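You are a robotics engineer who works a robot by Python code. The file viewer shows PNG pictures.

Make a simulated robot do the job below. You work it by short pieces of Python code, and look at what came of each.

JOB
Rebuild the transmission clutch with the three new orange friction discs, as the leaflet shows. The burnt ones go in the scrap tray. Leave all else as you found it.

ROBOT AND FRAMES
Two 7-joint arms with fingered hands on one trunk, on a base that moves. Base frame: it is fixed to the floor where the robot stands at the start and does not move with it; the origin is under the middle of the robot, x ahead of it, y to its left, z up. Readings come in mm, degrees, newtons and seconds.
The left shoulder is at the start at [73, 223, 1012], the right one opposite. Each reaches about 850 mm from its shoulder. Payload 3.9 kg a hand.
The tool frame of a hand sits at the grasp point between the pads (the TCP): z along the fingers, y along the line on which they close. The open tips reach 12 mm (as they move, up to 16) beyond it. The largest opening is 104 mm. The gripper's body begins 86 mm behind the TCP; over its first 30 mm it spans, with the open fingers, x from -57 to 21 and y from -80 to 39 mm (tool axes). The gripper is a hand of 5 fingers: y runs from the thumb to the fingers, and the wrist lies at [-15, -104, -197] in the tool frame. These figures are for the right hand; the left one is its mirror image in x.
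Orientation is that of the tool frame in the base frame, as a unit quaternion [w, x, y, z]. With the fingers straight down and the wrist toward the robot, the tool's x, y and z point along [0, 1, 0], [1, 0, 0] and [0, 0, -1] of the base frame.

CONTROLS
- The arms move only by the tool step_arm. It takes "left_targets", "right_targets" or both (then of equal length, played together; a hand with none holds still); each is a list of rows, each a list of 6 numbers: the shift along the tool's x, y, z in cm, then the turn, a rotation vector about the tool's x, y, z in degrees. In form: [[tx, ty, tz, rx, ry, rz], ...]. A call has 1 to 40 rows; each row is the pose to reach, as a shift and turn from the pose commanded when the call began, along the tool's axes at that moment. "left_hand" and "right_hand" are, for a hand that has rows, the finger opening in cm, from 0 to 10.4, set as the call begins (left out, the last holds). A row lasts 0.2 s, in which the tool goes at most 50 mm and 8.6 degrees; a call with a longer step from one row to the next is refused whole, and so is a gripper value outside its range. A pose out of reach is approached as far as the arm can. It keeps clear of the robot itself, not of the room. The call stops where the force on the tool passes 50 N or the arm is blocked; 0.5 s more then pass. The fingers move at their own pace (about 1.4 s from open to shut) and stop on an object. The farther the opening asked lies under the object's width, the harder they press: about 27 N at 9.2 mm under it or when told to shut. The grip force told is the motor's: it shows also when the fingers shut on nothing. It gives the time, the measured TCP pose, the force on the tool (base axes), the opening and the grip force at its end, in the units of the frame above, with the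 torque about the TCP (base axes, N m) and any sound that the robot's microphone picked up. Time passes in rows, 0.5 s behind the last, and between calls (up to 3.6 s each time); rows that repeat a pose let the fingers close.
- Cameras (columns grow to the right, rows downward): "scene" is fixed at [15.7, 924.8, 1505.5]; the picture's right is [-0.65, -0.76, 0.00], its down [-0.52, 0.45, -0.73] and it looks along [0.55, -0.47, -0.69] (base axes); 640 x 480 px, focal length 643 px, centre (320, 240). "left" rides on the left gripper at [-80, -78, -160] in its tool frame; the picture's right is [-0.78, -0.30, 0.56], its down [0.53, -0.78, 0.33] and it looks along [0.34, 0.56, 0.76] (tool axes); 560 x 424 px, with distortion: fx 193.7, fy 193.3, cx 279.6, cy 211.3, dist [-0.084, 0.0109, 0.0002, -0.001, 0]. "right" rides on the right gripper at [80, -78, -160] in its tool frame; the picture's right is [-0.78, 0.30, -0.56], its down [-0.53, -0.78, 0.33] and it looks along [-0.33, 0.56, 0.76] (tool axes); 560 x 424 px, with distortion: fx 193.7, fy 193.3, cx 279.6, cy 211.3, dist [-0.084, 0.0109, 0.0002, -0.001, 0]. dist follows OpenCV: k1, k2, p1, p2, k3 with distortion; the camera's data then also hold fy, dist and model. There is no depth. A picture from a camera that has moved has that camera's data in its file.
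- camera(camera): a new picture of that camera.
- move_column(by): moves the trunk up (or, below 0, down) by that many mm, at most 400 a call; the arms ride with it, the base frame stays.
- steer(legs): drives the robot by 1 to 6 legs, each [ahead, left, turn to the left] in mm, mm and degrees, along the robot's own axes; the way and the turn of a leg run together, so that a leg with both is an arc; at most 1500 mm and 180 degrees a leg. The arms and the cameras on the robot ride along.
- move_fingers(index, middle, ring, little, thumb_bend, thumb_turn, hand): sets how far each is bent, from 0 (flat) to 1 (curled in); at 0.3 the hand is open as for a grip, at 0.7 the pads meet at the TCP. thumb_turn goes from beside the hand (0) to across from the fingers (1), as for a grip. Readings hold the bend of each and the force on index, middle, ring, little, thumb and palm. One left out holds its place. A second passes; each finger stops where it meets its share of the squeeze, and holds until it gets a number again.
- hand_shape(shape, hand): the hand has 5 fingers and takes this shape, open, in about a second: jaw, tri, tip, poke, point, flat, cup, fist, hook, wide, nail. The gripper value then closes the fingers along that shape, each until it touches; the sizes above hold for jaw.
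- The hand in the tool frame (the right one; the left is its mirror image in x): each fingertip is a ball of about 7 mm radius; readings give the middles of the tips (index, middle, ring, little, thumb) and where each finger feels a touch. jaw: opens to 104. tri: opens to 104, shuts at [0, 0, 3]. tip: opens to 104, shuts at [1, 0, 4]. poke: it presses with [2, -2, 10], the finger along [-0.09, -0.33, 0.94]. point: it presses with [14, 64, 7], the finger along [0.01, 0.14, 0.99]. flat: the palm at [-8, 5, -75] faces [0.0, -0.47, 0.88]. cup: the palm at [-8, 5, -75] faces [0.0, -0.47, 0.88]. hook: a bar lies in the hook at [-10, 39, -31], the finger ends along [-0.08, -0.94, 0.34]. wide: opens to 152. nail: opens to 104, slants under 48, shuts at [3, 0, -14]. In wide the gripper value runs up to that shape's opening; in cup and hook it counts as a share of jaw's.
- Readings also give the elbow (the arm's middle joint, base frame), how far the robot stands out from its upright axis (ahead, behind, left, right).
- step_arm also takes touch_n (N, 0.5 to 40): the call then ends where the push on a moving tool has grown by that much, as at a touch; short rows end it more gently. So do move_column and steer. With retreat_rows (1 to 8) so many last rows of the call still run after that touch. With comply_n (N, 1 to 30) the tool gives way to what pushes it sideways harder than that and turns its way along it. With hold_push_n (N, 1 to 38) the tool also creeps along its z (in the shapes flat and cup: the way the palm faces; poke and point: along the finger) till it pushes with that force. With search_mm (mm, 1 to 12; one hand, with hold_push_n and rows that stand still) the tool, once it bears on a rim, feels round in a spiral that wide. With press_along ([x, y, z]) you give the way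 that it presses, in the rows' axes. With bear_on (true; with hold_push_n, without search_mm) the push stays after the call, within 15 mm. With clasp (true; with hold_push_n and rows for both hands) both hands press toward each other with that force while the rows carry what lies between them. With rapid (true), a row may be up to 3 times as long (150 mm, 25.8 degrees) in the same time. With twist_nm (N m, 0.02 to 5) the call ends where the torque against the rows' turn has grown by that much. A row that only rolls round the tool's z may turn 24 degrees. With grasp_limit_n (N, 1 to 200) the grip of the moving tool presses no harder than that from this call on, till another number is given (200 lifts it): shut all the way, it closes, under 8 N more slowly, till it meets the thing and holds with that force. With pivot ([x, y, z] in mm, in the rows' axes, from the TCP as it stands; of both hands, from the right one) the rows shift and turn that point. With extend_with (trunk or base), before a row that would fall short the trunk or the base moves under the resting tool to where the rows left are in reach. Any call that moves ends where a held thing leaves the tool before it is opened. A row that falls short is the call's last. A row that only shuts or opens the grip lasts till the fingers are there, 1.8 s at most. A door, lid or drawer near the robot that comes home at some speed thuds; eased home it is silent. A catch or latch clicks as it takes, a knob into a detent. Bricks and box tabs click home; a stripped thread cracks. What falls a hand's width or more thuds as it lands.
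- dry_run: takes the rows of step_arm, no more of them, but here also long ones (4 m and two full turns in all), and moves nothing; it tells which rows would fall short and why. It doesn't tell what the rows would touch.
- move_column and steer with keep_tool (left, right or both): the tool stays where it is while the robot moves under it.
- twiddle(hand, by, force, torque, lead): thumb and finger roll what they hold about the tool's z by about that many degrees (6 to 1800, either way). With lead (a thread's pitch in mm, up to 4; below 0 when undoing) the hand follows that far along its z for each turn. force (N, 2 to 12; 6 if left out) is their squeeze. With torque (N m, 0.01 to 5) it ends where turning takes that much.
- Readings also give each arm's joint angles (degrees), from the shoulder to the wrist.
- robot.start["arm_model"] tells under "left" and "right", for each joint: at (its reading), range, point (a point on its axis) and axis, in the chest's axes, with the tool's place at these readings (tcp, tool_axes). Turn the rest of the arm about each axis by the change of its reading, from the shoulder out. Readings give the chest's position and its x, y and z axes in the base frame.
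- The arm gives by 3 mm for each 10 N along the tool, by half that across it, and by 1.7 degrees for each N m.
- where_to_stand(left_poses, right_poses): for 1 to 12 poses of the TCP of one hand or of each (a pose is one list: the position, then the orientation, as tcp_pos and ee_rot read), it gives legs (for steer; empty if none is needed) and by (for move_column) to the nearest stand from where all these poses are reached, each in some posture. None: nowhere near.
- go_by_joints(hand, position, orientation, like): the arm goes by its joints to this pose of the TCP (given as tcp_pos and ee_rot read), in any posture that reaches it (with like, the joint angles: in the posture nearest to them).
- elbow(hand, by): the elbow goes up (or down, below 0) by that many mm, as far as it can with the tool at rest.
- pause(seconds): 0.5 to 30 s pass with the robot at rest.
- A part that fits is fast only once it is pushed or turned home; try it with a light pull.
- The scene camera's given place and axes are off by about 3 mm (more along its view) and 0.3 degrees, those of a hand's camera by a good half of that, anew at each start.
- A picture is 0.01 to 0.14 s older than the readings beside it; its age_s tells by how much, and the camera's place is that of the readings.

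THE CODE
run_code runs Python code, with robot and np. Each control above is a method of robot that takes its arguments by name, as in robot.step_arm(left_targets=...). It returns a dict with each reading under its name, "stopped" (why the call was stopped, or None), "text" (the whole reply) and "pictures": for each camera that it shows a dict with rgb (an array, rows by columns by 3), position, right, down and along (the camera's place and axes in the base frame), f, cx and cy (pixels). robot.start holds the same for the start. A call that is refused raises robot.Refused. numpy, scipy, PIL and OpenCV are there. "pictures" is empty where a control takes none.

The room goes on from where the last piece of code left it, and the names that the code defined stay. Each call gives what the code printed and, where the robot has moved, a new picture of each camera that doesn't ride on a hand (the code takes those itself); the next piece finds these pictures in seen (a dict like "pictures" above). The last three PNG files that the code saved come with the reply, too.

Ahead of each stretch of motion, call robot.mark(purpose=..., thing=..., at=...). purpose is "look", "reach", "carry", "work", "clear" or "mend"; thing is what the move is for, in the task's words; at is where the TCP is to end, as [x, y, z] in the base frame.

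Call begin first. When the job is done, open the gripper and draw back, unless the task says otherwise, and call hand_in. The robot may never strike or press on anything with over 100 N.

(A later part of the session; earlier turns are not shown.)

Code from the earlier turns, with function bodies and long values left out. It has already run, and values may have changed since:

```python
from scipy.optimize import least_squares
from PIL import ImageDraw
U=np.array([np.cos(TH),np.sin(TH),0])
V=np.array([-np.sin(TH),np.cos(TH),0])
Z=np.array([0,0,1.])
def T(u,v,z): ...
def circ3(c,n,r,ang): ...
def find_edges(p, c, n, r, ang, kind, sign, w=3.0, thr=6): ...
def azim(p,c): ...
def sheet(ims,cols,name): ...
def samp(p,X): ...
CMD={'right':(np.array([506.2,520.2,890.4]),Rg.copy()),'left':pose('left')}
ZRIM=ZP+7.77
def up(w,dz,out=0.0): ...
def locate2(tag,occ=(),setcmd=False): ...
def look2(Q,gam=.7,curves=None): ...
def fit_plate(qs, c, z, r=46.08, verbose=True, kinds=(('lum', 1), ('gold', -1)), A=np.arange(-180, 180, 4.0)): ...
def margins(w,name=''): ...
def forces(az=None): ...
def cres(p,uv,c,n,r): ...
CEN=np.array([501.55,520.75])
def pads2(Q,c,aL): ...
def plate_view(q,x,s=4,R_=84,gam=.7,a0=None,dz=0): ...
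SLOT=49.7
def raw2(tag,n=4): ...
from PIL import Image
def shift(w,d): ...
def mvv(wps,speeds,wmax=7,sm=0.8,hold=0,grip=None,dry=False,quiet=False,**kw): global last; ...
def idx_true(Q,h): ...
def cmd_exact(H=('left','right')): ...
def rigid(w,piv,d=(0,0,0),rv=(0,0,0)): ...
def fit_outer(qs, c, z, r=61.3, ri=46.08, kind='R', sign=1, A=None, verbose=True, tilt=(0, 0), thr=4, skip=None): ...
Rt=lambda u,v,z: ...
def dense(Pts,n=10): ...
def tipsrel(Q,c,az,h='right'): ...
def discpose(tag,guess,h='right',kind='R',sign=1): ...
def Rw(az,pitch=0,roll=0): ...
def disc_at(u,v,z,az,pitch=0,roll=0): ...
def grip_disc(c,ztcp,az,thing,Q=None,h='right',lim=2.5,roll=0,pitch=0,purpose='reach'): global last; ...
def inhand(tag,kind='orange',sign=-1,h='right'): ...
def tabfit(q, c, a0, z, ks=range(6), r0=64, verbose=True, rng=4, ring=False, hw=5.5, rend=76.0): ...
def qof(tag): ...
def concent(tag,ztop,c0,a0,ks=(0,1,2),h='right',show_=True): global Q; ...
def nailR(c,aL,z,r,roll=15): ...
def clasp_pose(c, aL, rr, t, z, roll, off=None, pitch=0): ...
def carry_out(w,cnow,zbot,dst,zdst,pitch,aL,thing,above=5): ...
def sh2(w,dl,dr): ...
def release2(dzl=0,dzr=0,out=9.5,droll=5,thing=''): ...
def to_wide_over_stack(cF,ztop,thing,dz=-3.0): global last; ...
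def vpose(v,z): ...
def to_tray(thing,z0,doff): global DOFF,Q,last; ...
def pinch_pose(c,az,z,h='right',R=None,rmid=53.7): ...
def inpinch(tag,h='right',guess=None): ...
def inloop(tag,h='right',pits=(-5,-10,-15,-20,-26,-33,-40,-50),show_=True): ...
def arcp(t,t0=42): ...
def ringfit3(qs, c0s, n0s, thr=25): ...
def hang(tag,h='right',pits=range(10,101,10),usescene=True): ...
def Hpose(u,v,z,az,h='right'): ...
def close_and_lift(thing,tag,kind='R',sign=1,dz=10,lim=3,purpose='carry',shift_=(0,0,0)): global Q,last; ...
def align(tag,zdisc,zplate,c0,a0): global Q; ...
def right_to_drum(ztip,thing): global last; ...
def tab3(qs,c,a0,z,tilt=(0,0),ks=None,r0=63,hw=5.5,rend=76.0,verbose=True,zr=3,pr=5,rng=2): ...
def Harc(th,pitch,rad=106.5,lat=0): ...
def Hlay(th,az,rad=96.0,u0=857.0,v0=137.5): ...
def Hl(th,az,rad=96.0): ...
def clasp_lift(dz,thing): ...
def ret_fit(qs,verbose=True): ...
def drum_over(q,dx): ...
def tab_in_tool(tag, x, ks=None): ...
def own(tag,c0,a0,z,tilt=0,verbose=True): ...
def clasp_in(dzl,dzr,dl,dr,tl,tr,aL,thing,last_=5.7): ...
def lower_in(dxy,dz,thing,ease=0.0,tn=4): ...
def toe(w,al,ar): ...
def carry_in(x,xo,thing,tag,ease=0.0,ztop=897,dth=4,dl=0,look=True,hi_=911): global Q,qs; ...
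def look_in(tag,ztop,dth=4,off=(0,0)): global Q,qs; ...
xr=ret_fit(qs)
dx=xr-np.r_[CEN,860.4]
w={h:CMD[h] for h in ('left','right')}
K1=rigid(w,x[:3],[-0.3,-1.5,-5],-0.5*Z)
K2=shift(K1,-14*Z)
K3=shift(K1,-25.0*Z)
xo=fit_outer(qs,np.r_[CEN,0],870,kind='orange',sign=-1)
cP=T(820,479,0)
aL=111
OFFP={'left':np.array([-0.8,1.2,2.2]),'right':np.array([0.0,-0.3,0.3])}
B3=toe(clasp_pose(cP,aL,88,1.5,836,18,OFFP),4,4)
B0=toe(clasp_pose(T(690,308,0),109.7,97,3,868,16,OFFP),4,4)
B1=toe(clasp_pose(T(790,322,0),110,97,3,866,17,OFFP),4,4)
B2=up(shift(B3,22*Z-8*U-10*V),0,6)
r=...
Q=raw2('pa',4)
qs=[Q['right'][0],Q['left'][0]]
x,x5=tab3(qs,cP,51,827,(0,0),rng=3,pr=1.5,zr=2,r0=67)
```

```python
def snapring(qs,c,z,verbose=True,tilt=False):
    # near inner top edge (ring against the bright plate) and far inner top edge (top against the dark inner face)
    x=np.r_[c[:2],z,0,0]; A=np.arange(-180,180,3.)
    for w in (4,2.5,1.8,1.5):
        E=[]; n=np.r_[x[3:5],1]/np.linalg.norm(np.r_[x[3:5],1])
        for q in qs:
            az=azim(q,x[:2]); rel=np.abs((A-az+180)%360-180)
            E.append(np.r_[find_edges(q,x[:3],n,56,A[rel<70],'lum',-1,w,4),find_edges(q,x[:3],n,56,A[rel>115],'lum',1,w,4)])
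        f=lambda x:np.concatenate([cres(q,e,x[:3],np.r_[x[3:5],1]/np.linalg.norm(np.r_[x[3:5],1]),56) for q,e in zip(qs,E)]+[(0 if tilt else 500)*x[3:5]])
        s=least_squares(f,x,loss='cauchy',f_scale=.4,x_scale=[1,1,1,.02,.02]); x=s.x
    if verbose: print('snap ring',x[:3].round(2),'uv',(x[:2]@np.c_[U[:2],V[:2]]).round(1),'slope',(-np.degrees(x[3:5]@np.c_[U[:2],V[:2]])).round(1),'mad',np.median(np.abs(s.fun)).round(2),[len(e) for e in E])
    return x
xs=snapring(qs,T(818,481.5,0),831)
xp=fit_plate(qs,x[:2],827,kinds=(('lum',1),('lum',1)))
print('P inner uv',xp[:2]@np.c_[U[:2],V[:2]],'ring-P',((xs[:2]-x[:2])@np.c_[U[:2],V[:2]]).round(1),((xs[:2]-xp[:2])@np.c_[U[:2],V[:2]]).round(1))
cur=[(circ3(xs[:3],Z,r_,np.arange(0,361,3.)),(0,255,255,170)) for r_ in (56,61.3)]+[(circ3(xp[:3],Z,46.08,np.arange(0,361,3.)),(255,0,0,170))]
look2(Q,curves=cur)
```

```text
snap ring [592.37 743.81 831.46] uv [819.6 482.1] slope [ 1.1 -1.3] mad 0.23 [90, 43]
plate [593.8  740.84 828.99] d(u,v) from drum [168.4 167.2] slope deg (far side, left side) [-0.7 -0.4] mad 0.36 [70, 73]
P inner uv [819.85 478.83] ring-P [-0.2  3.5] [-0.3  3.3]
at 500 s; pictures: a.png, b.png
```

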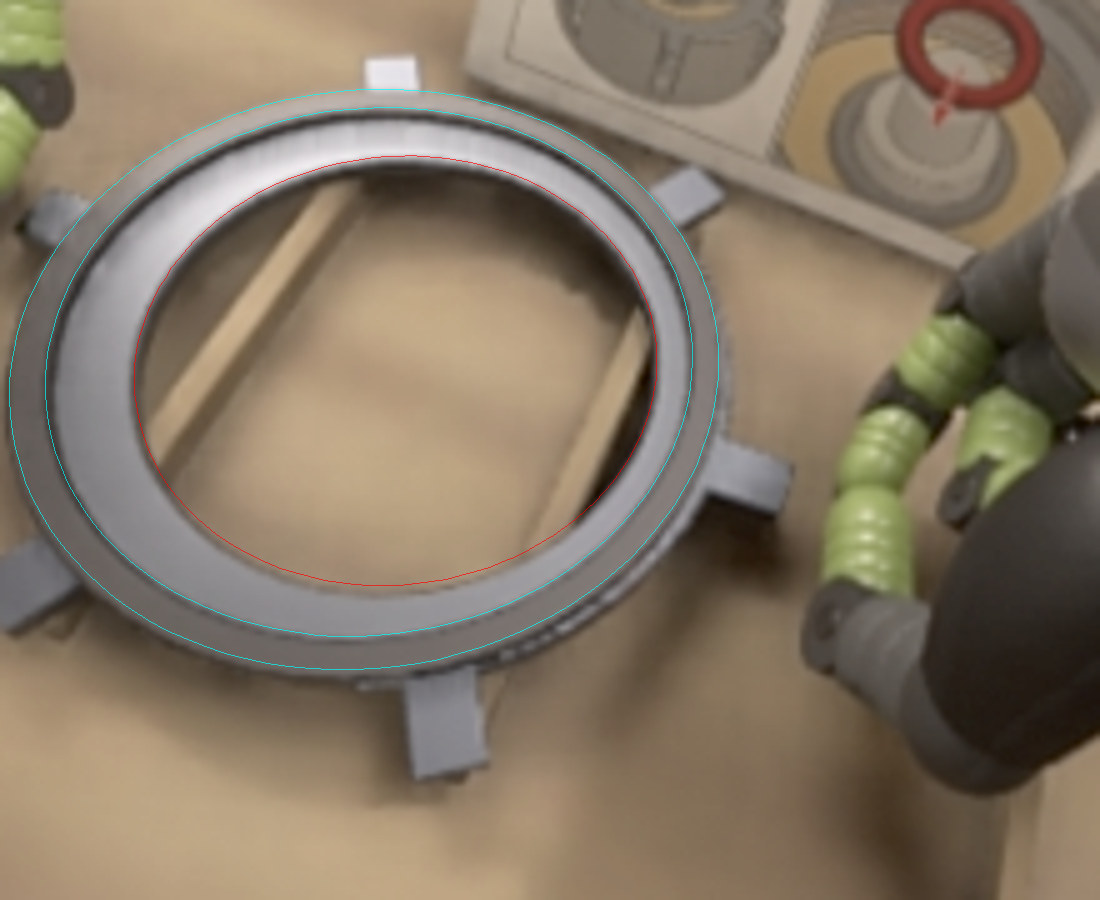

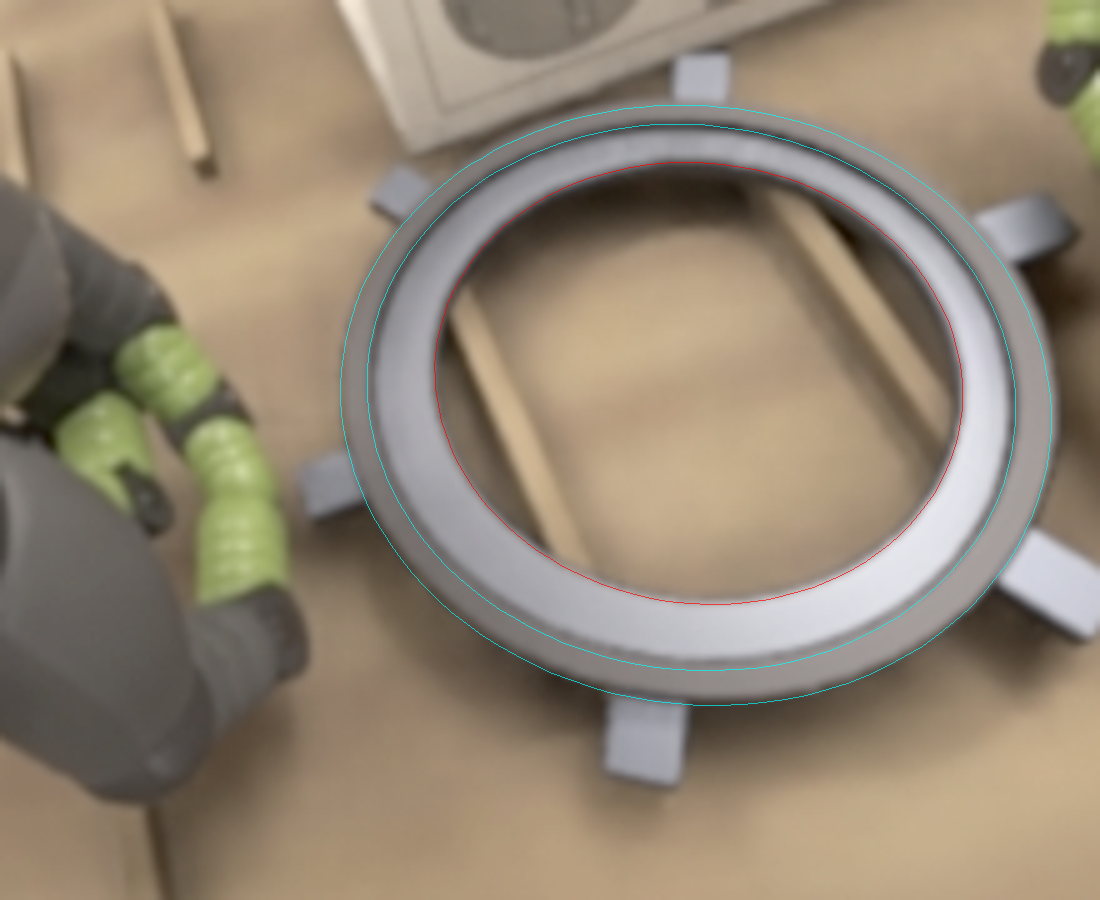

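```python
def polar(q,c,z,r0=40,r1=70,s=10,gam=.8):
    A=np.radians(21+np.arange(0,360,.33)); rr=np.arange(r1,r0,-1/s)
    P=np.r_[c[:2],z]+rr[:,None,None]*np.stack([np.cos(A),np.sin(A),0*A],1)[None]
    im=Image.fromarray((255*(samp(q,P)/255.)**gam).astype(np.uint8)); d=ImageDraw.Draw(im,'RGBA')
    for r_ in (46.08,56,61.3): d.line([(0,(r1-r_)*s),(im.size[0],(r1-r_)*s)],fill=(0,255,255,110))
    for a in range(0,360,30): d.text((a/.33+2,2),str(a),fill=(255,0,0)); d.line([(a/.33,0),(a/.33,12)],fill=(255,0,0))
    return im
cs=[tabfit(q,x[:2],x[3],826.6,r0=67) for q in qs]
print([ (azim(q,x[:2])-21)%360 for q in qs],[ (q['position']-np.r_[x[:2],826.6])@np.c_[U,V,Z] for q in qs])
sheet([polar(q,c,826.6) for q,c in zip(qs,cs)],1,'a.png')
```

```text
Rpa tabs centre [593.36 740.66] uv 819.4 478.8 angle 51.14 score 3.18
Lpa tabs centre [595.11 740.68] uv 821.0 478.2 angle 51.17 score 3.14
[np.float64(214.19082900212095), np.float64(145.04594495987914)] [array([-81.77, -55.55, 172.99]), array([-76.75,  53.65, 171.65])]
at 500 s; pictures: a.png
```

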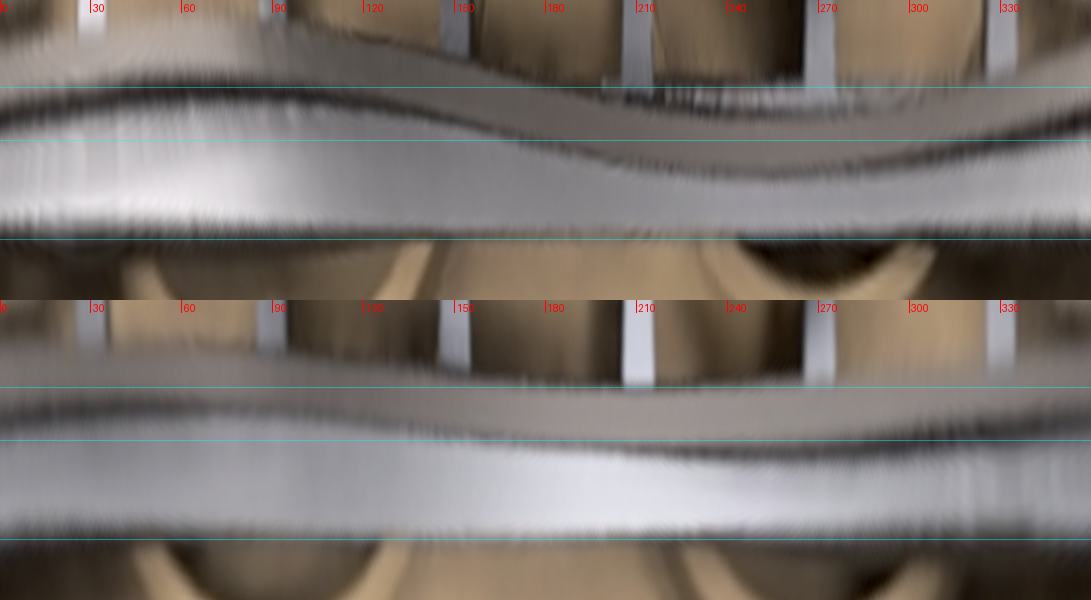

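```python
cP=np.r_[x[:2],0]; aL=x[3]+60
r=clasp_in(-9.6,-11.3,11.0,11.9,-0.6,-1.0,aL,'pressure plate with the snap ring',last_=8); pads2(None,cP,aL)
Q=raw2('pb',3); own('pb',cP,51.1,826.6)
look2(Q)
```

```text
rows 10 stopped: None clock 501.6 heard None []
  left tcp [563.9, 815.6, 809.2] F [-3.0, 10.1, 1.1] M [-0.14, -0.05, 0.04] w 0.1 gf 3.3 ff [11.7, 0.0, 0.0, 0.1, 5.3, 0.0]
      idx [-3.7, 2.7, -14.1] thumb [-2.9, -5.5, -14.5] touch [[-7.8, 2.4, -12.0], None, None, None, [-5.2, -2.4, -11.7]] q [95.0, 42.0, -83.0, 82.0, 74.0, -52.0, 44.0]
      err [-1.2  5.4 -0.6] [0.2 0.2 0.4]
  right tcp [621.6, 665.8, 809.3] F [2.9, -8.7, 0.8] M [0.14, 0.05, -0.03] w 0.0 gf 2.8 ff [8.8, 0.0, 0.0, 0.0, 3.4, 0.0]
      idx [3.4, 5.0, -13.8] thumb [2.0, -5.9, -15.1] touch [[8.2, 3.7, -11.5], None, None, None, [6.5, -3.3, -11.8]] q [93.0, 18.0, -80.0, 85.0, -134.0, 74.0, -92.0]
      err [ 3.3 -4.2 -0.6] [-0.4 -0.2 -0.3]
left out 10.5 fwd 0.8 up 1.1 (mean 10.5 0.8 1.1) idx 11.7 th 5.3 | right out 9.2 fwd -0.4 up 0.8 (mean 9.2 -0.4 0.8) idx 8.8 th 3.4 | 
left idx,thumb (r,t,z) cam [[81.7, 1.7, 823.8], [82.0, -6.5, 823.9]]  enc [[81.7, 1.7, 823.8], [82.0, -6.5, 823.9]]
right idx,thumb (r,t,z) cam [[81.1, 3.8, 823.5], [82.0, -7.2, 824.3]]  enc [[81.1, 3.8, 823.5], [82.0, -7.2, 824.3]]
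pb left tab in tool [ -9.7   0.5 -15.4] TCP rel (r,t,z) [  4.4  -0.8 -17.6] tips [[5.5, 1.8, -3.1], [5.7, -6.4, -2.9]] enc z 809.2 cam z 809.0
pb right tab in tool [  7.9   2.7 -14.4] TCP rel (r,t,z) [  2.9  -2.8 -16.1] tips [[4.3, 2.0, -1.9], [5.1, -9.0, -1.2]] enc z 809.3 cam z 810.5
at 502 s; pictures: scene, a.png, b.png
```

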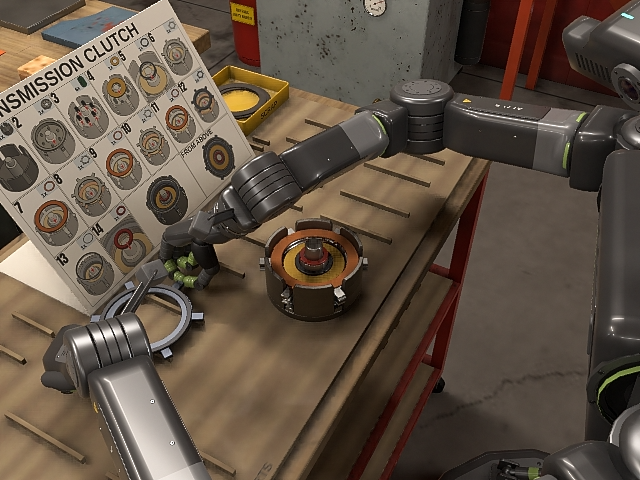

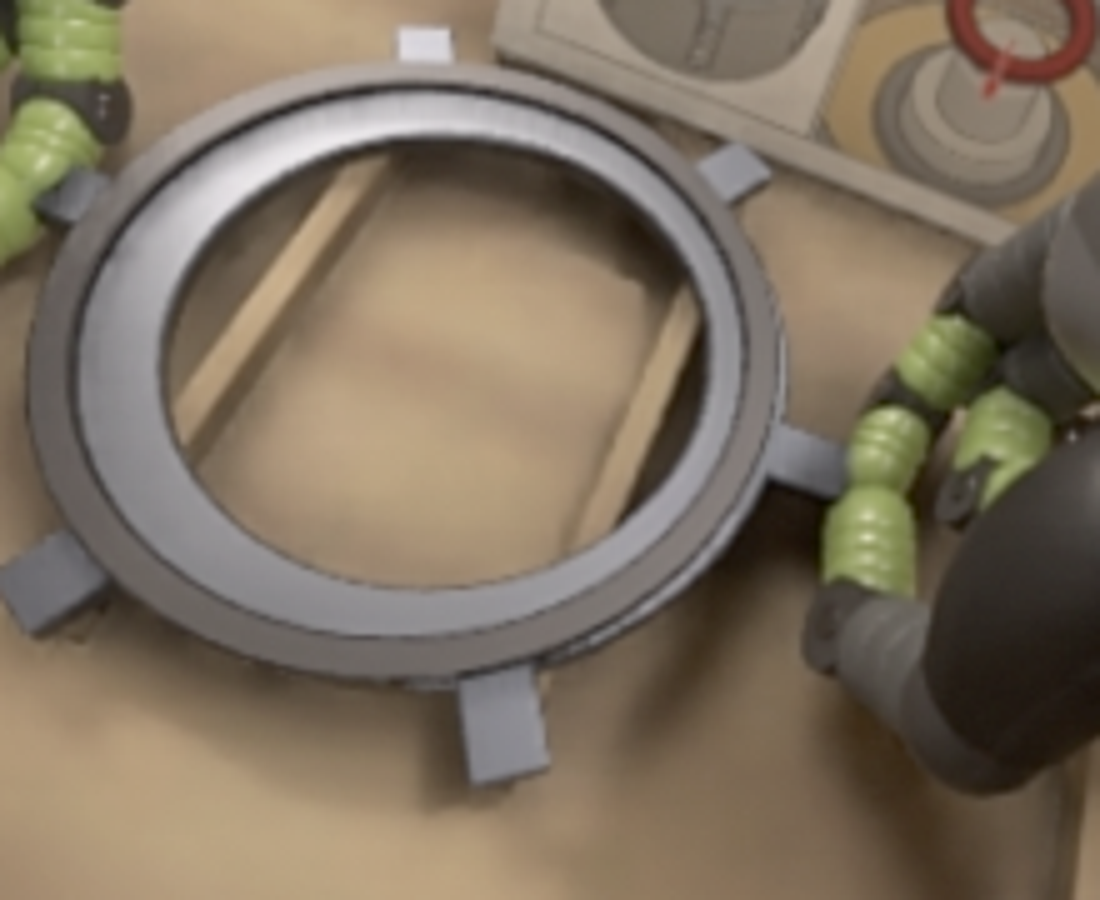

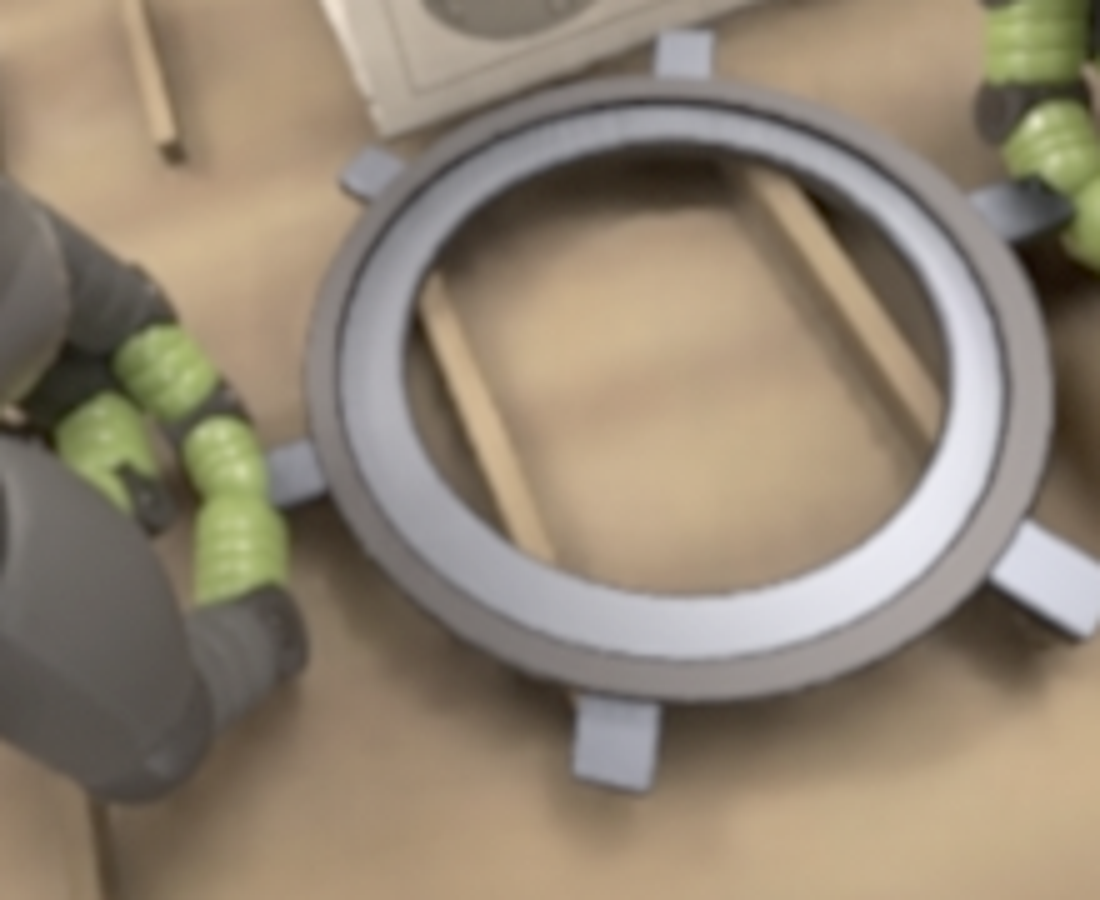

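```python
r=clasp_lift(13,'pressure plate with the snap ring')
Q=raw2('pc',3); qs=[Q['right'][0],Q['left'][0]]
x,x5=tab3(qs,cP,51.1,839,(0,0),rng=2,pr=5,zr=2.5,r0=66); print({h:v.round(1) for h,v in tab_in_tool('pc',x).items()})
sheet([plate_view(q,x5,s=3.5,a0=x[3]) for q in qs],2,'c.png')
```

```text
rows 6 stopped: None clock 503.2 heard None []
  left tcp [562.3, 814.3, 820.7] F [-2.9, 8.6, -1.4] M [-0.11, -0.04, 0.06] w 0.1 gf 3.5 ff [11.3, 0.1, 0.0, 0.0, 0.2, 0.1]
      idx [-3.7, 2.7, -14.1] thumb [-2.9, -5.5, -14.5] touch [[-7.6, 1.9, -12.5], None, None, None, None] q [96.0, 42.0, -82.0, 82.0, 75.0, -54.0, 44.0]
      err [-2.8  4.1 -2.1] [-0.2  0.3  0.5]
  right tcp [621.4, 666.9, 820.9] F [4.1, -8.3, -1.8] M [0.1, 0.04, -0.07] w 0.0 gf 3.3 ff [8.6, 0.1, 0.1, 0.0, 2.6, 0.0]
      idx [3.4, 5.0, -13.8] thumb [0.6, -6.4, -15.3] touch [[7.8, 4.0, -11.5], None, None, None, [5.9, -1.6, -12.3]] q [94.0, 18.0, -80.0, 85.0, -133.0, 75.0, -92.0]
      err [ 3.1 -3.1 -2. ] [-0.3 -0.1 -0.3]
left out 9.1 fwd 0.3 up -1.4 (mean 9.1 0.3 -1.4) idx 11.3 th 0.2 | right out 9.2 fwd 0.9 up -1.8 (mean 9.2 0.9 -1.8) idx 8.6 th 2.6 | 
tabs top [594.7 739.5 838.7] uv [820.2 477.3] from drum (fwd,left) [161.  173.1] angle 52.3 far-up 0.3 left-up -0.1 score 3.13
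{'left': array([-10. ,   0.3, -16.2]), 'right': array([  7.6,   2.6, -14.2])}
at 503 s; pictures: scene, c.png
```

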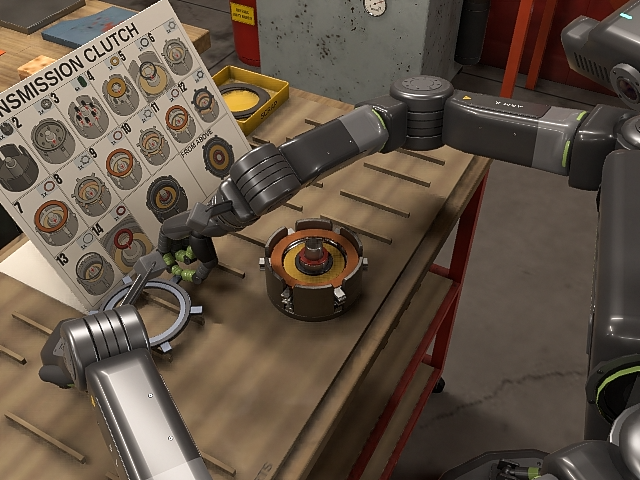

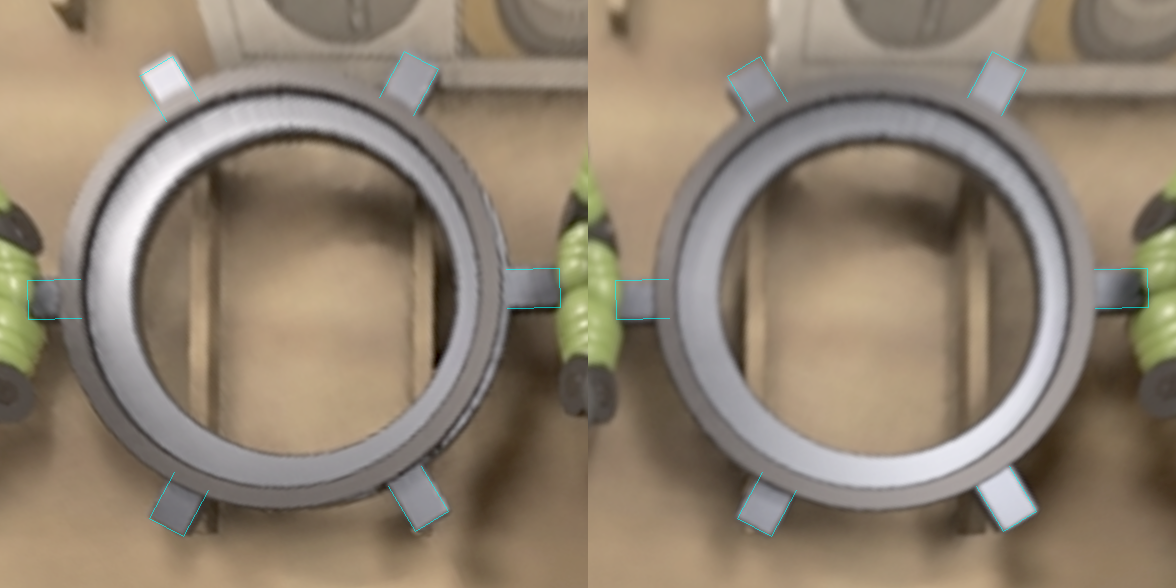

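```python
w={h:CMD[h] for h in ('left','right')}; pv=x[:3].copy(); mid=x[:2]+1.4*V[:2]
d=np.r_[CEN-mid,0]+0.8*U; du=(d@U)*U; dv=(d@V)*V; rv=(SLOT-x[3])*Z; hi=914-pv[2]
Ks=[rigid(w,pv,12*Z-2*U,0.1*rv),rigid(w,pv,0.08*du+0.12*dv+(hi-22)*Z,0.5*rv),rigid(w,pv,0.2*du+0.5*dv+(hi-2)*Z,rv),rigid(w,pv,0.55*du+0.9*dv+hi*Z,rv),rigid(w,pv,d+hi*Z,rv),rigid(w,pv,d+(895-pv[2])*Z,rv)]
margins(Ks[-1])
robot.mark(purpose='carry',thing='pressure plate with the snap ring',at=Ks[-1]['right'][0].round(0).tolist())
r=mvv(Ks,[7,13,17,17,15,7],sm=1.2); forces()
Q=raw2('pd',4); qs=[Q['right'][0],Q['left'][0]]
x,x5=tab3(qs,CEN-1.4*V[:2],SLOT,895,(0,0),rng=3,pr=5,zr=2.5,r0=66)
xr=ret_fit(qs); dx=xr-np.r_[CEN,860.4]
print('plate-drum uv',((x[:2]-xr[:2])@np.c_[U[:2],V[:2]]).round(1))
drum_over(qs[0],dx).save('a.png'); drum_over(qs[1],dx).save('b.png')
sheet([polar(q,x[:2],x[2]) for q in qs],1,'c.png')
```

```text
l q[102, 37, -80, 122, 62, -75, 85] err 0.0 margin 22(j4) | r q[97, 50, -72, 137, -122, 93, -77] err 0.0 margin 7(j4)
rows 26 stopped: None clock 508.8 heard None []
  left tcp [477.0, 597.7, 879.3] F [-4.0, 12.0, -2.4] M [-0.2, -0.05, 0.05] w 0.1 gf 3.0 ff [14.1, 0.0, 0.1, 0.0, 5.1, 0.0]
      idx [-3.7, 2.7, -14.1] thumb [-0.9, -5.0, -15.0] touch [[-6.5, 2.2, -11.8], None, None, None, [-5.8, -1.8, -12.1]] q [106.0, 38.0, -84.0, 121.0, 63.0, -72.0, 87.0]
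      err [0.6 4.4 0.2] [-0.2  0.3  0.9]
  right tcp [526.1, 444.7, 879.5] F [4.3, -11.6, -2.0] M [0.17, 0.06, -0.04] w 0.0 gf 3.4 ff [12.1, 0.0, 0.0, 0.0, 2.4, 0.0]
      idx [4.0, 6.1, -13.9] thumb [0.9, -4.2, -15.3] touch [[8.2, 4.4, -12.3], None, None, None, [4.9, -2.5, -11.6]] q [96.0, 52.0, -71.0, 137.0, -122.0, 93.0, -78.0]
      err [ 3.  -6.1  0.3] [-0.4  0.1 -0.4]
left out 12.6 fwd -0.1 up -2.4 (mean 12.6 -0.1 -2.4) idx 14.1 th 5.1 | right out 12.4 fwd 0.5 up -2.0 (mean 12.4 0.5 -2.0) idx 12.1 th 2.4 | 
tabs top [504.3 520.8 895.7] uv [657.5 305.4] from drum (fwd,left) [ 2.2 -2.4] angle 48.6 far-up 0.9 left-up 0.3 score 3.23
retainer [501.48 521.4  859.05] d [ 0.  -0.9 -1.4] mad 0.22 [51, 37]
plate-drum uv [ 2.4 -1.6]
at 509 s; pictures: scene, a.png, b.png, c.png
```

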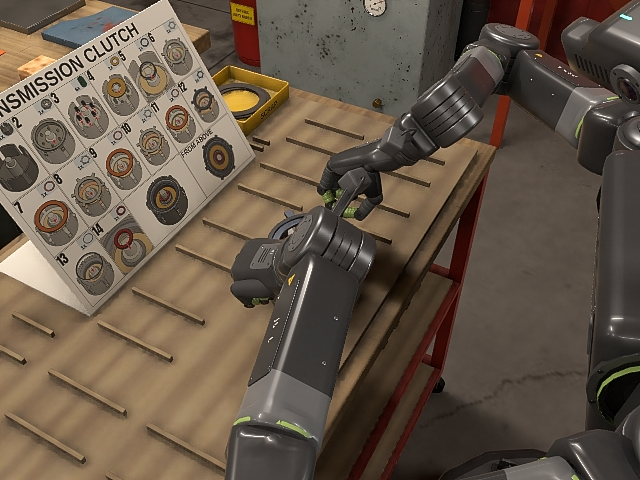

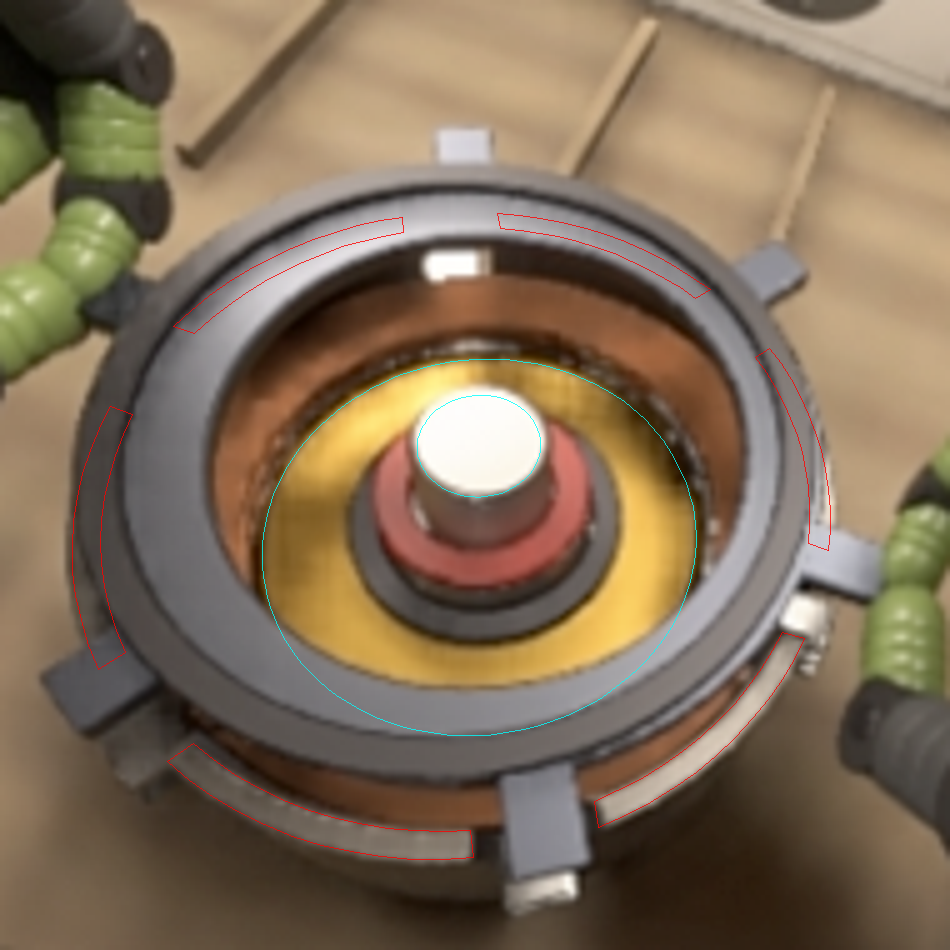

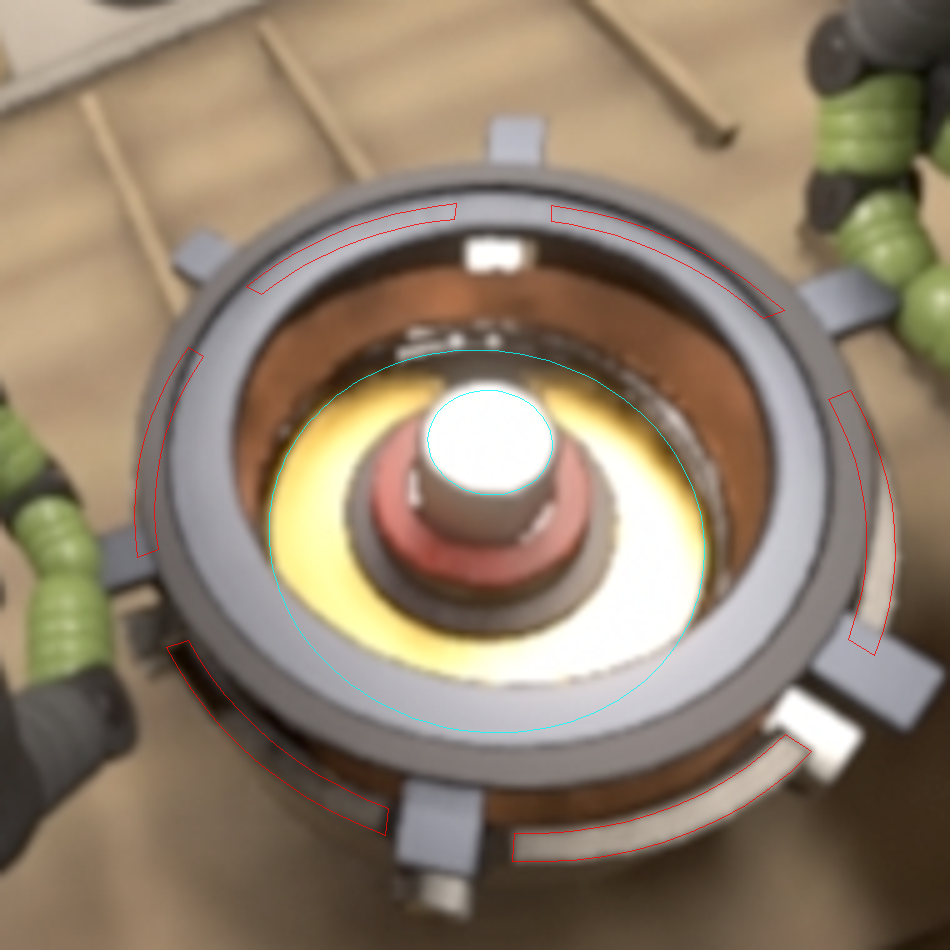

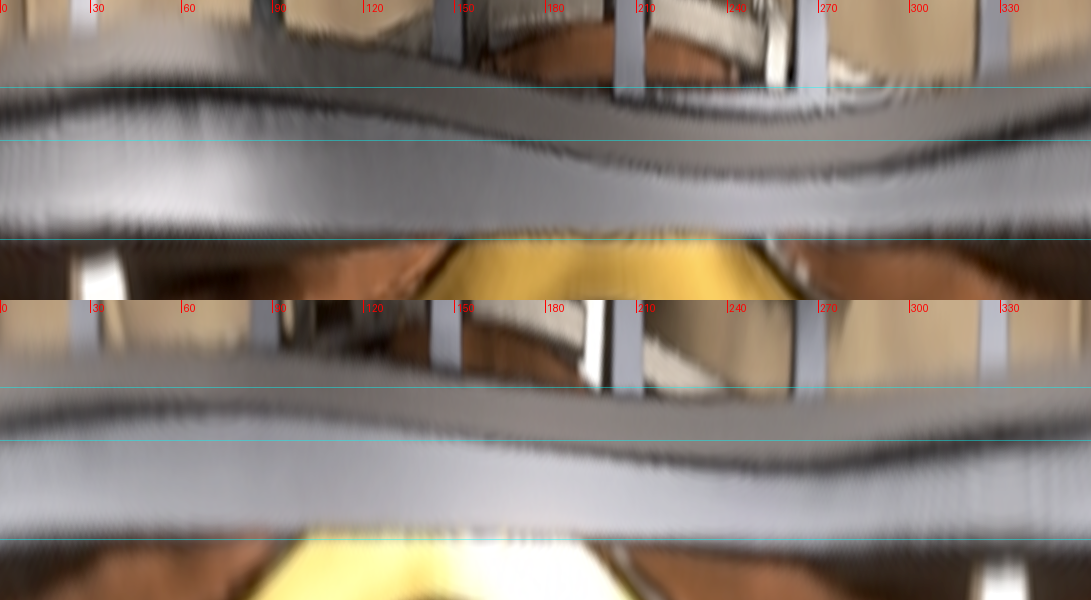

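```python
w={h:CMD[h] for h in ('left','right')}
K1=up(rigid(w,x[:3],-2.3*U+0.2*V-5*Z,1.1*Z),0,0.9)
robot.mark(purpose='carry',thing='pressure plate with the snap ring',at=K1['right'][0].round(0).tolist())
r=mvv([K1],[2.5],sm=0.4); forces()
Q=raw2('pe',4); qs=[Q['right'][0],Q['left'][0]]
x,x5=tab3(qs,CEN-1.4*V[:2],SLOT,890.5,(0.5,0),rng=2,pr=2,zr=2,r0=66)
xr=ret_fit(qs); dx=xr-np.r_[CEN,860.4]
print('plate-drum uv',((x[:2]-xr[:2])@np.c_[U[:2],V[:2]]).round(1))
drum_over(qs[0],dx).save('a.png'); drum_over(qs[1],dx).save('b.png')
```

```text
rows 4 stopped: None clock 509.9 heard None []
  left tcp [472.7, 595.9, 872.9] F [-3.7, 9.6, -2.2] M [-0.12, -0.02, 0.01] w 0.1 gf 3.1 ff [12.6, 0.0, 0.0, 0.0, 4.6, 0.0]
      idx [-3.7, 2.7, -14.1] thumb [-0.9, -5.0, -15.0] touch [[-7.2, 1.6, -12.3], None, None, None, [-5.3, -1.9, -12.0]] q [106.0, 38.0, -85.0, 123.0, 61.0, -73.0, 89.0]
      err [ 0.2  3.  -1.2] [-0.1 -0.   0.4]
  right tcp [525.8, 444.9, 873.1] F [4.2, -9.6, -2.1] M [0.17, 0.06, -0.07] w 0.0 gf 2.6 ff [10.4, 0.1, 0.0, 0.0, 2.0, 0.1]
      idx [4.0, 6.1, -13.9] thumb [0.9, -4.2, -15.3] touch [[7.8, 5.1, -12.5], None, None, None, [5.4, -2.0, -11.6]] q [95.0, 52.0, -71.0, 137.0, -123.0, 91.0, -79.0]
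      err [ 3.3 -4.8 -1.1] [-0.1  0.1 -0.4]
left out 10.3 fwd -0.3 up -2.2 (mean 10.3 -0.3 -2.2) idx 12.6 th 4.6 | right out 10.4 fwd 0.8 up -2.1 (mean 10.4 0.8 -2.1) idx 10.4 th 2.0 | 
tabs top [502.3 520.  888.9] uv [655.3 305.5] from drum (fwd,left) [ 0.  -2.4] angle 49.8 far-up 0.9 left-up -0.0 score 3.06
retainer [501.92 522.35 857.27] d [ 0.5  0.1 -3.1] mad 0.23 [44, 31]
plate-drum uv [-0.5 -2.3]
at 510 s; pictures: scene, a.png, b.png
```

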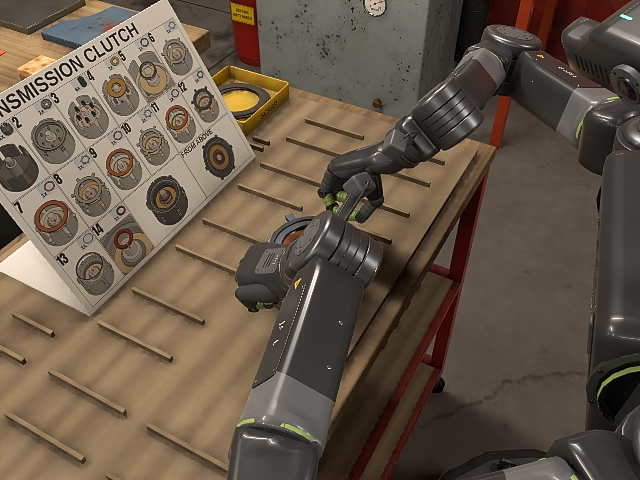

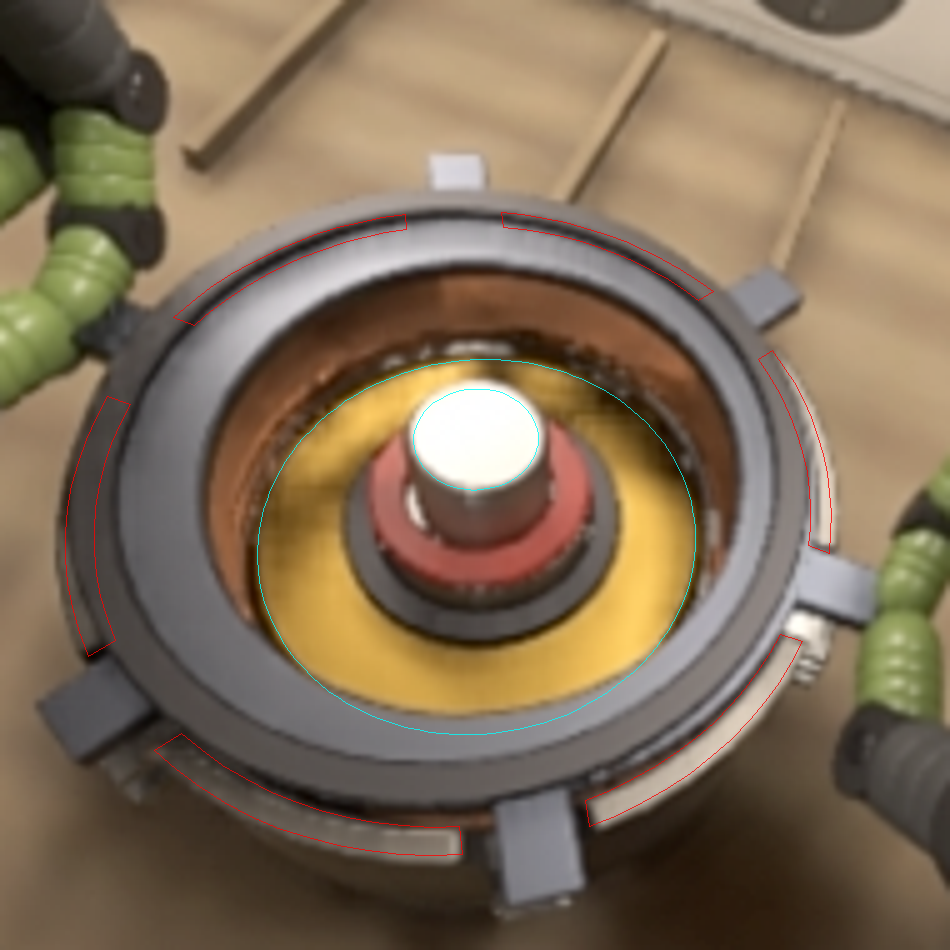

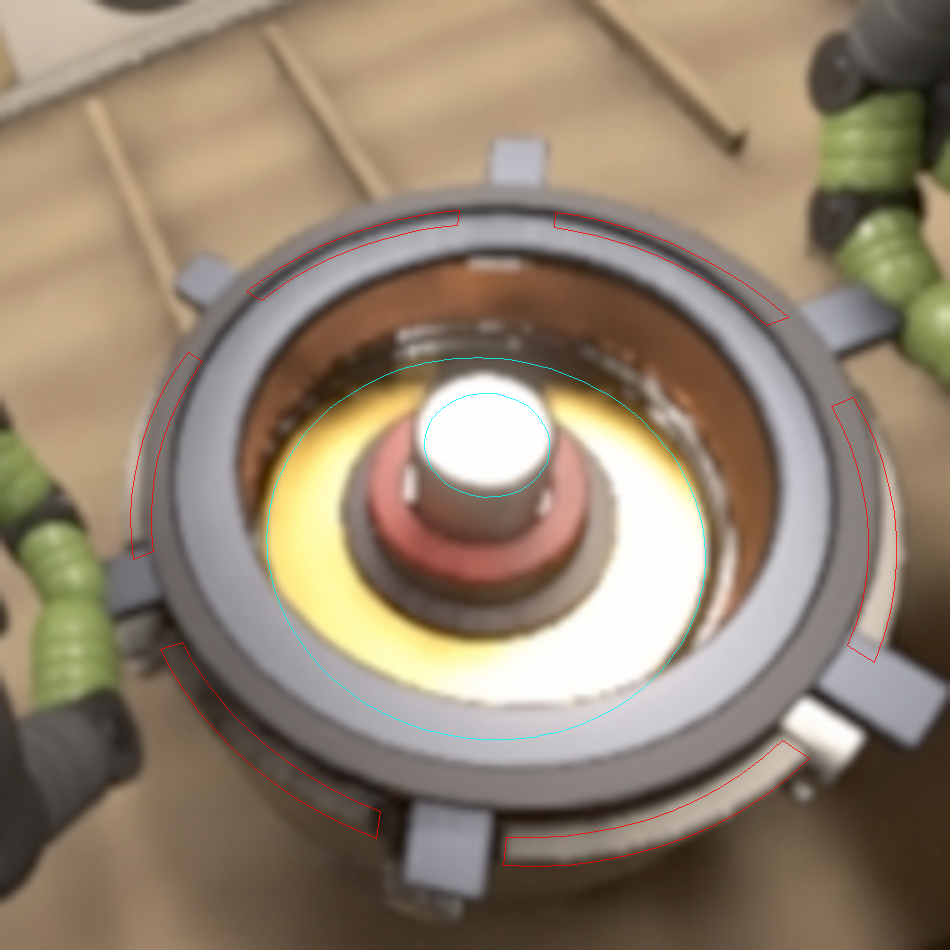

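```python
def rim_fit(qs,verbose=True):
    x=np.r_[CEN,ZRIM]; A=np.arange(-180,180,2.); ok=np.abs((A-SLOT+30)%60-30)>12; n=np.array([0,0,1.])
    for w in (3,2,1.5):
        E=[]
        for q in qs:
            az=azim(q,x[:2]); rel=np.abs((A-az+180)%360-180)
            E.append((find_edges(q,x,n,68.55,A[ok&(rel<75)],'lum',-1,w,4),find_edges(q,x,n,64.16,A[ok&(rel<60)],'lum',1,w,5)))
        s=least_squares(lambda x:np.concatenate([np.r_[cres(q,e[0],x,n,68.55),cres(q,e[1],x,n,64.16)] for q,e in zip(qs,E)]),x,loss='cauchy',f_scale=.4); x=s.x
    if verbose: print('rim',x.round(2),'d',(x-np.r_[CEN,ZRIM]).round(1),'mad',np.median(np.abs(s.fun)).round(2),[(len(a),len(b)) for a,b in E])
    return x
xm=rim_fit(qs); print('plate-drum uv',((x[:2]-xm[:2])@np.c_[U[:2],V[:2]]).round(1),'dz',x[2]-xm[2])
dx=xm-np.r_[CEN,ZRIM]
drum_over(qs[0],dx).save('a.png'); drum_over(qs[1],dx).save('b.png')
qd=[qof('Rpd'),qof('Lpd')]; xm2=rim_fit(qd); print('before',((np.array([504.3,520.8])-xm2[:2])@np.c_[U[:2],V[:2]]).round(1))
qd=[qof('Rs3f'),qof('Ls3f')]; xm2=rim_fit(qd); print('s3',((np.array([500.9,524.7])-xm2[:2])@np.c_[U[:2],V[:2]]).round(1))
```

```text
rim [501.38 521.09 884.41] d [-0.1 -1.2  2.3] mad 0.24 [(38, 36), (10, 13)]
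plate-drum uv [ 0.5 -1.3] dz 4.53110591132679
rim [501.62 521.02 882.34] d [ 0.2 -1.3  0.2] mad 0.15 [(37, 36), (21, 28)]
before [ 2.4 -1.2]
rim [500.72 521.91 882.25] d [-0.7 -0.4  0.1] mad 0.17 [(39, 33), (23, 24)]
s3 [1.2 2.5]
at 510 s; pictures: a.png, b.png
```

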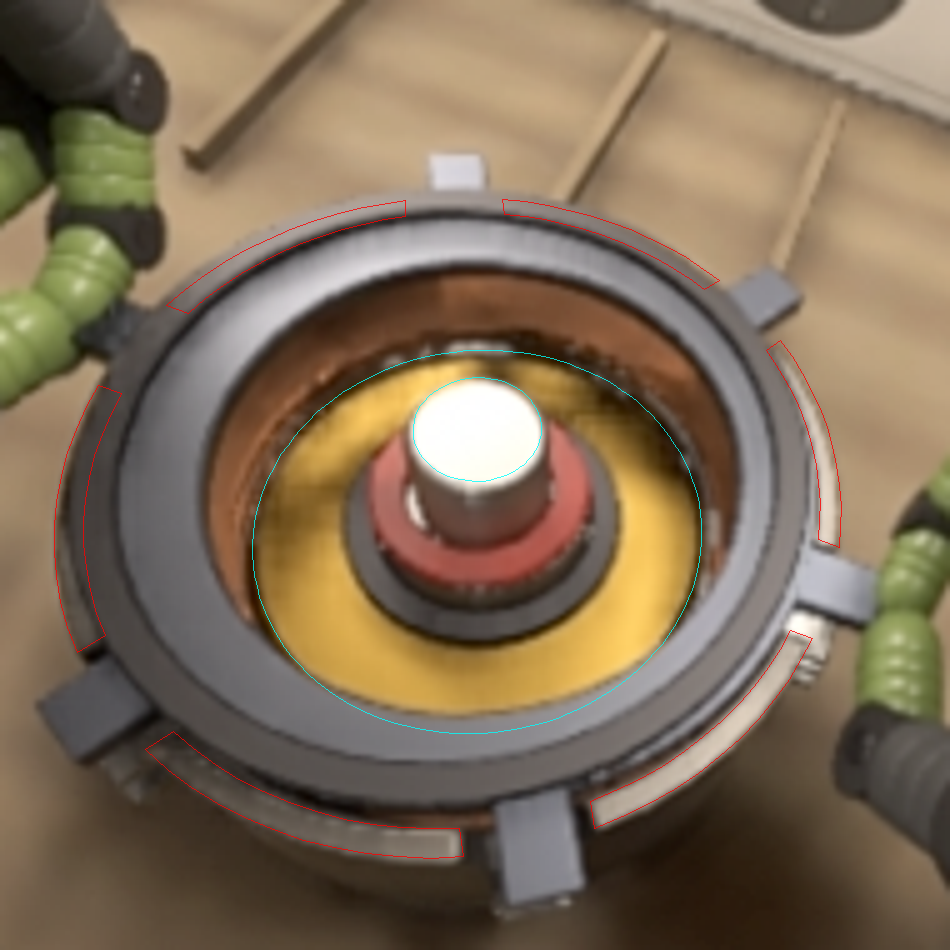

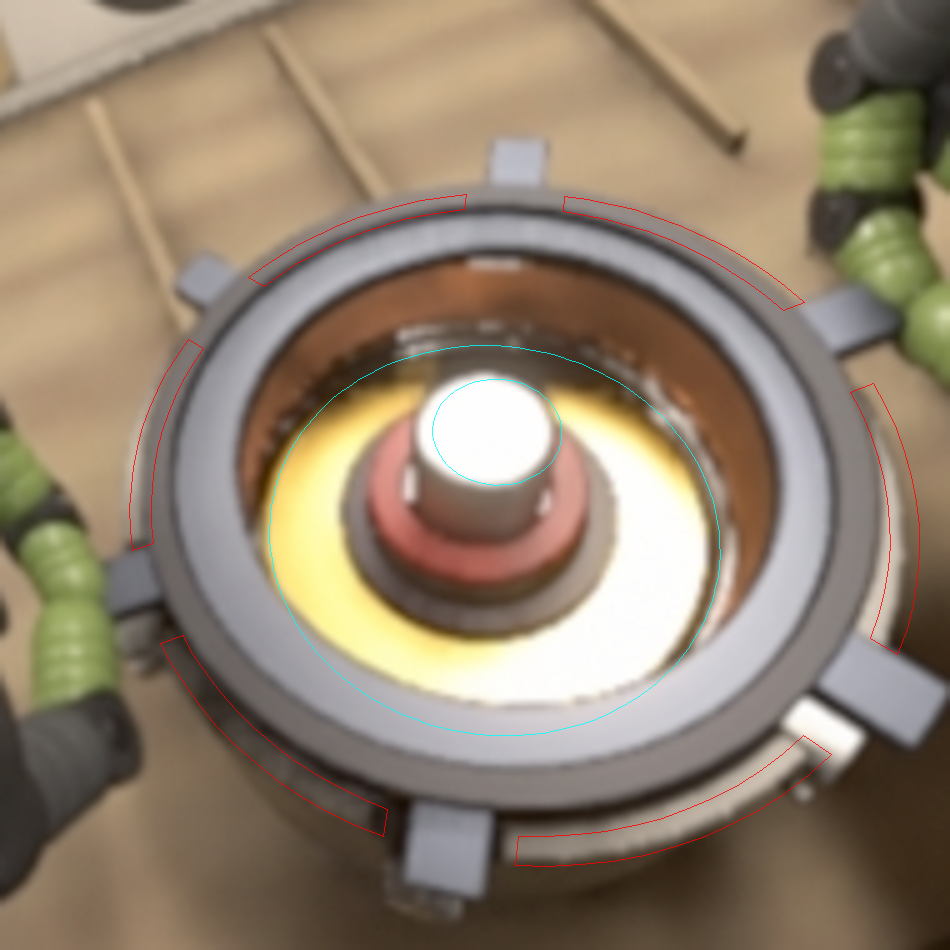

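```python
w={h:CMD[h] for h in ('left','right')}
K1=shift(w,0.2*V-2*Z); K2=shift(K1,-14.5*Z)
robot.mark(purpose='carry',thing='pressure plate with the snap ring',at=K2['right'][0].round(0).tolist())
r=mvv([K1,K2],[2.5,3],sm=0.5,touch_n=3.5); forces()
if r['stopped']: CMD.update(cmd_exact())
Q=locate2('pf'); qs=[Q['right'][0],Q['left'][0]]
x,x5=tab3(qs,CEN-1.4*V[:2],SLOT,875,(0,0),rng=2,pr=2,zr=2,r0=66)
look2(Q); sheet([polar(q,x[:2],874.3) for q in qs],1,'c.png')
```

```text
rows 7 stopped: None clock 511.6 heard None []
  left tcp [471.9, 596.0, 856.9] F [-2.8, 10.0, -1.0] M [-0.17, -0.07, 0.0] w 0.1 gf 3.1 ff [12.7, 0.1, 0.2, 0.1, 4.6, 0.0]
      idx [-3.7, 2.7, -14.1] thumb [-0.9, -5.0, -15.0] touch [[-7.4, 2.1, -11.6], None, None, None, [-5.9, -2.5, -12.2]] q [104.0, 38.0, -86.0, 123.0, 59.0, -72.0, 90.0]
      err [-0.5  2.9 -0.7] [-0.1  0.1  0.4]
  right tcp [524.5, 445.7, 857.4] F [3.6, -9.4, -1.0] M [0.14, 0.09, -0.04] w 0.0 gf 2.8 ff [10.5, 0.0, 0.0, 0.0, 2.1, 0.1]
      idx [4.0, 6.1, -13.9] thumb [2.1, -4.5, -15.2] touch [[7.4, 4.7, -12.1], None, None, None, [4.0, -2.1, -12.3]] q [93.0, 53.0, -73.0, 138.0, -126.0, 90.0, -78.0]
      err [ 2.  -4.2 -0.3] [-0.1  0.1 -0.4]
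left out 10.4 fwd 0.7 up -1.0 (mean 10.4 0.7 -1.0) idx 12.7 th 4.6 | right out 10.1 fwd 0.3 up -1.0 (mean 10.1 0.3 -1.0) idx 10.5 th 2.1 | 
right true [524.7 446.7 857.8] minus cmd [ 2.2 -3.1  0.1] shift [-1.8  1.1 -0.2]
left true [473.2 596.2 857.3] minus cmd [ 0.8  3.1 -0.2] shift [-0.1  0.1 -1.3]
tabs top [501.2 521.1 874.8] uv [654.7 306.8] from drum (fwd,left) [-0.7 -1.1] angle 50.0 far-up -0.1 left-up -0.1 score 3.13
at 512 s; pictures: scene, a.png, b.png, c.png
```

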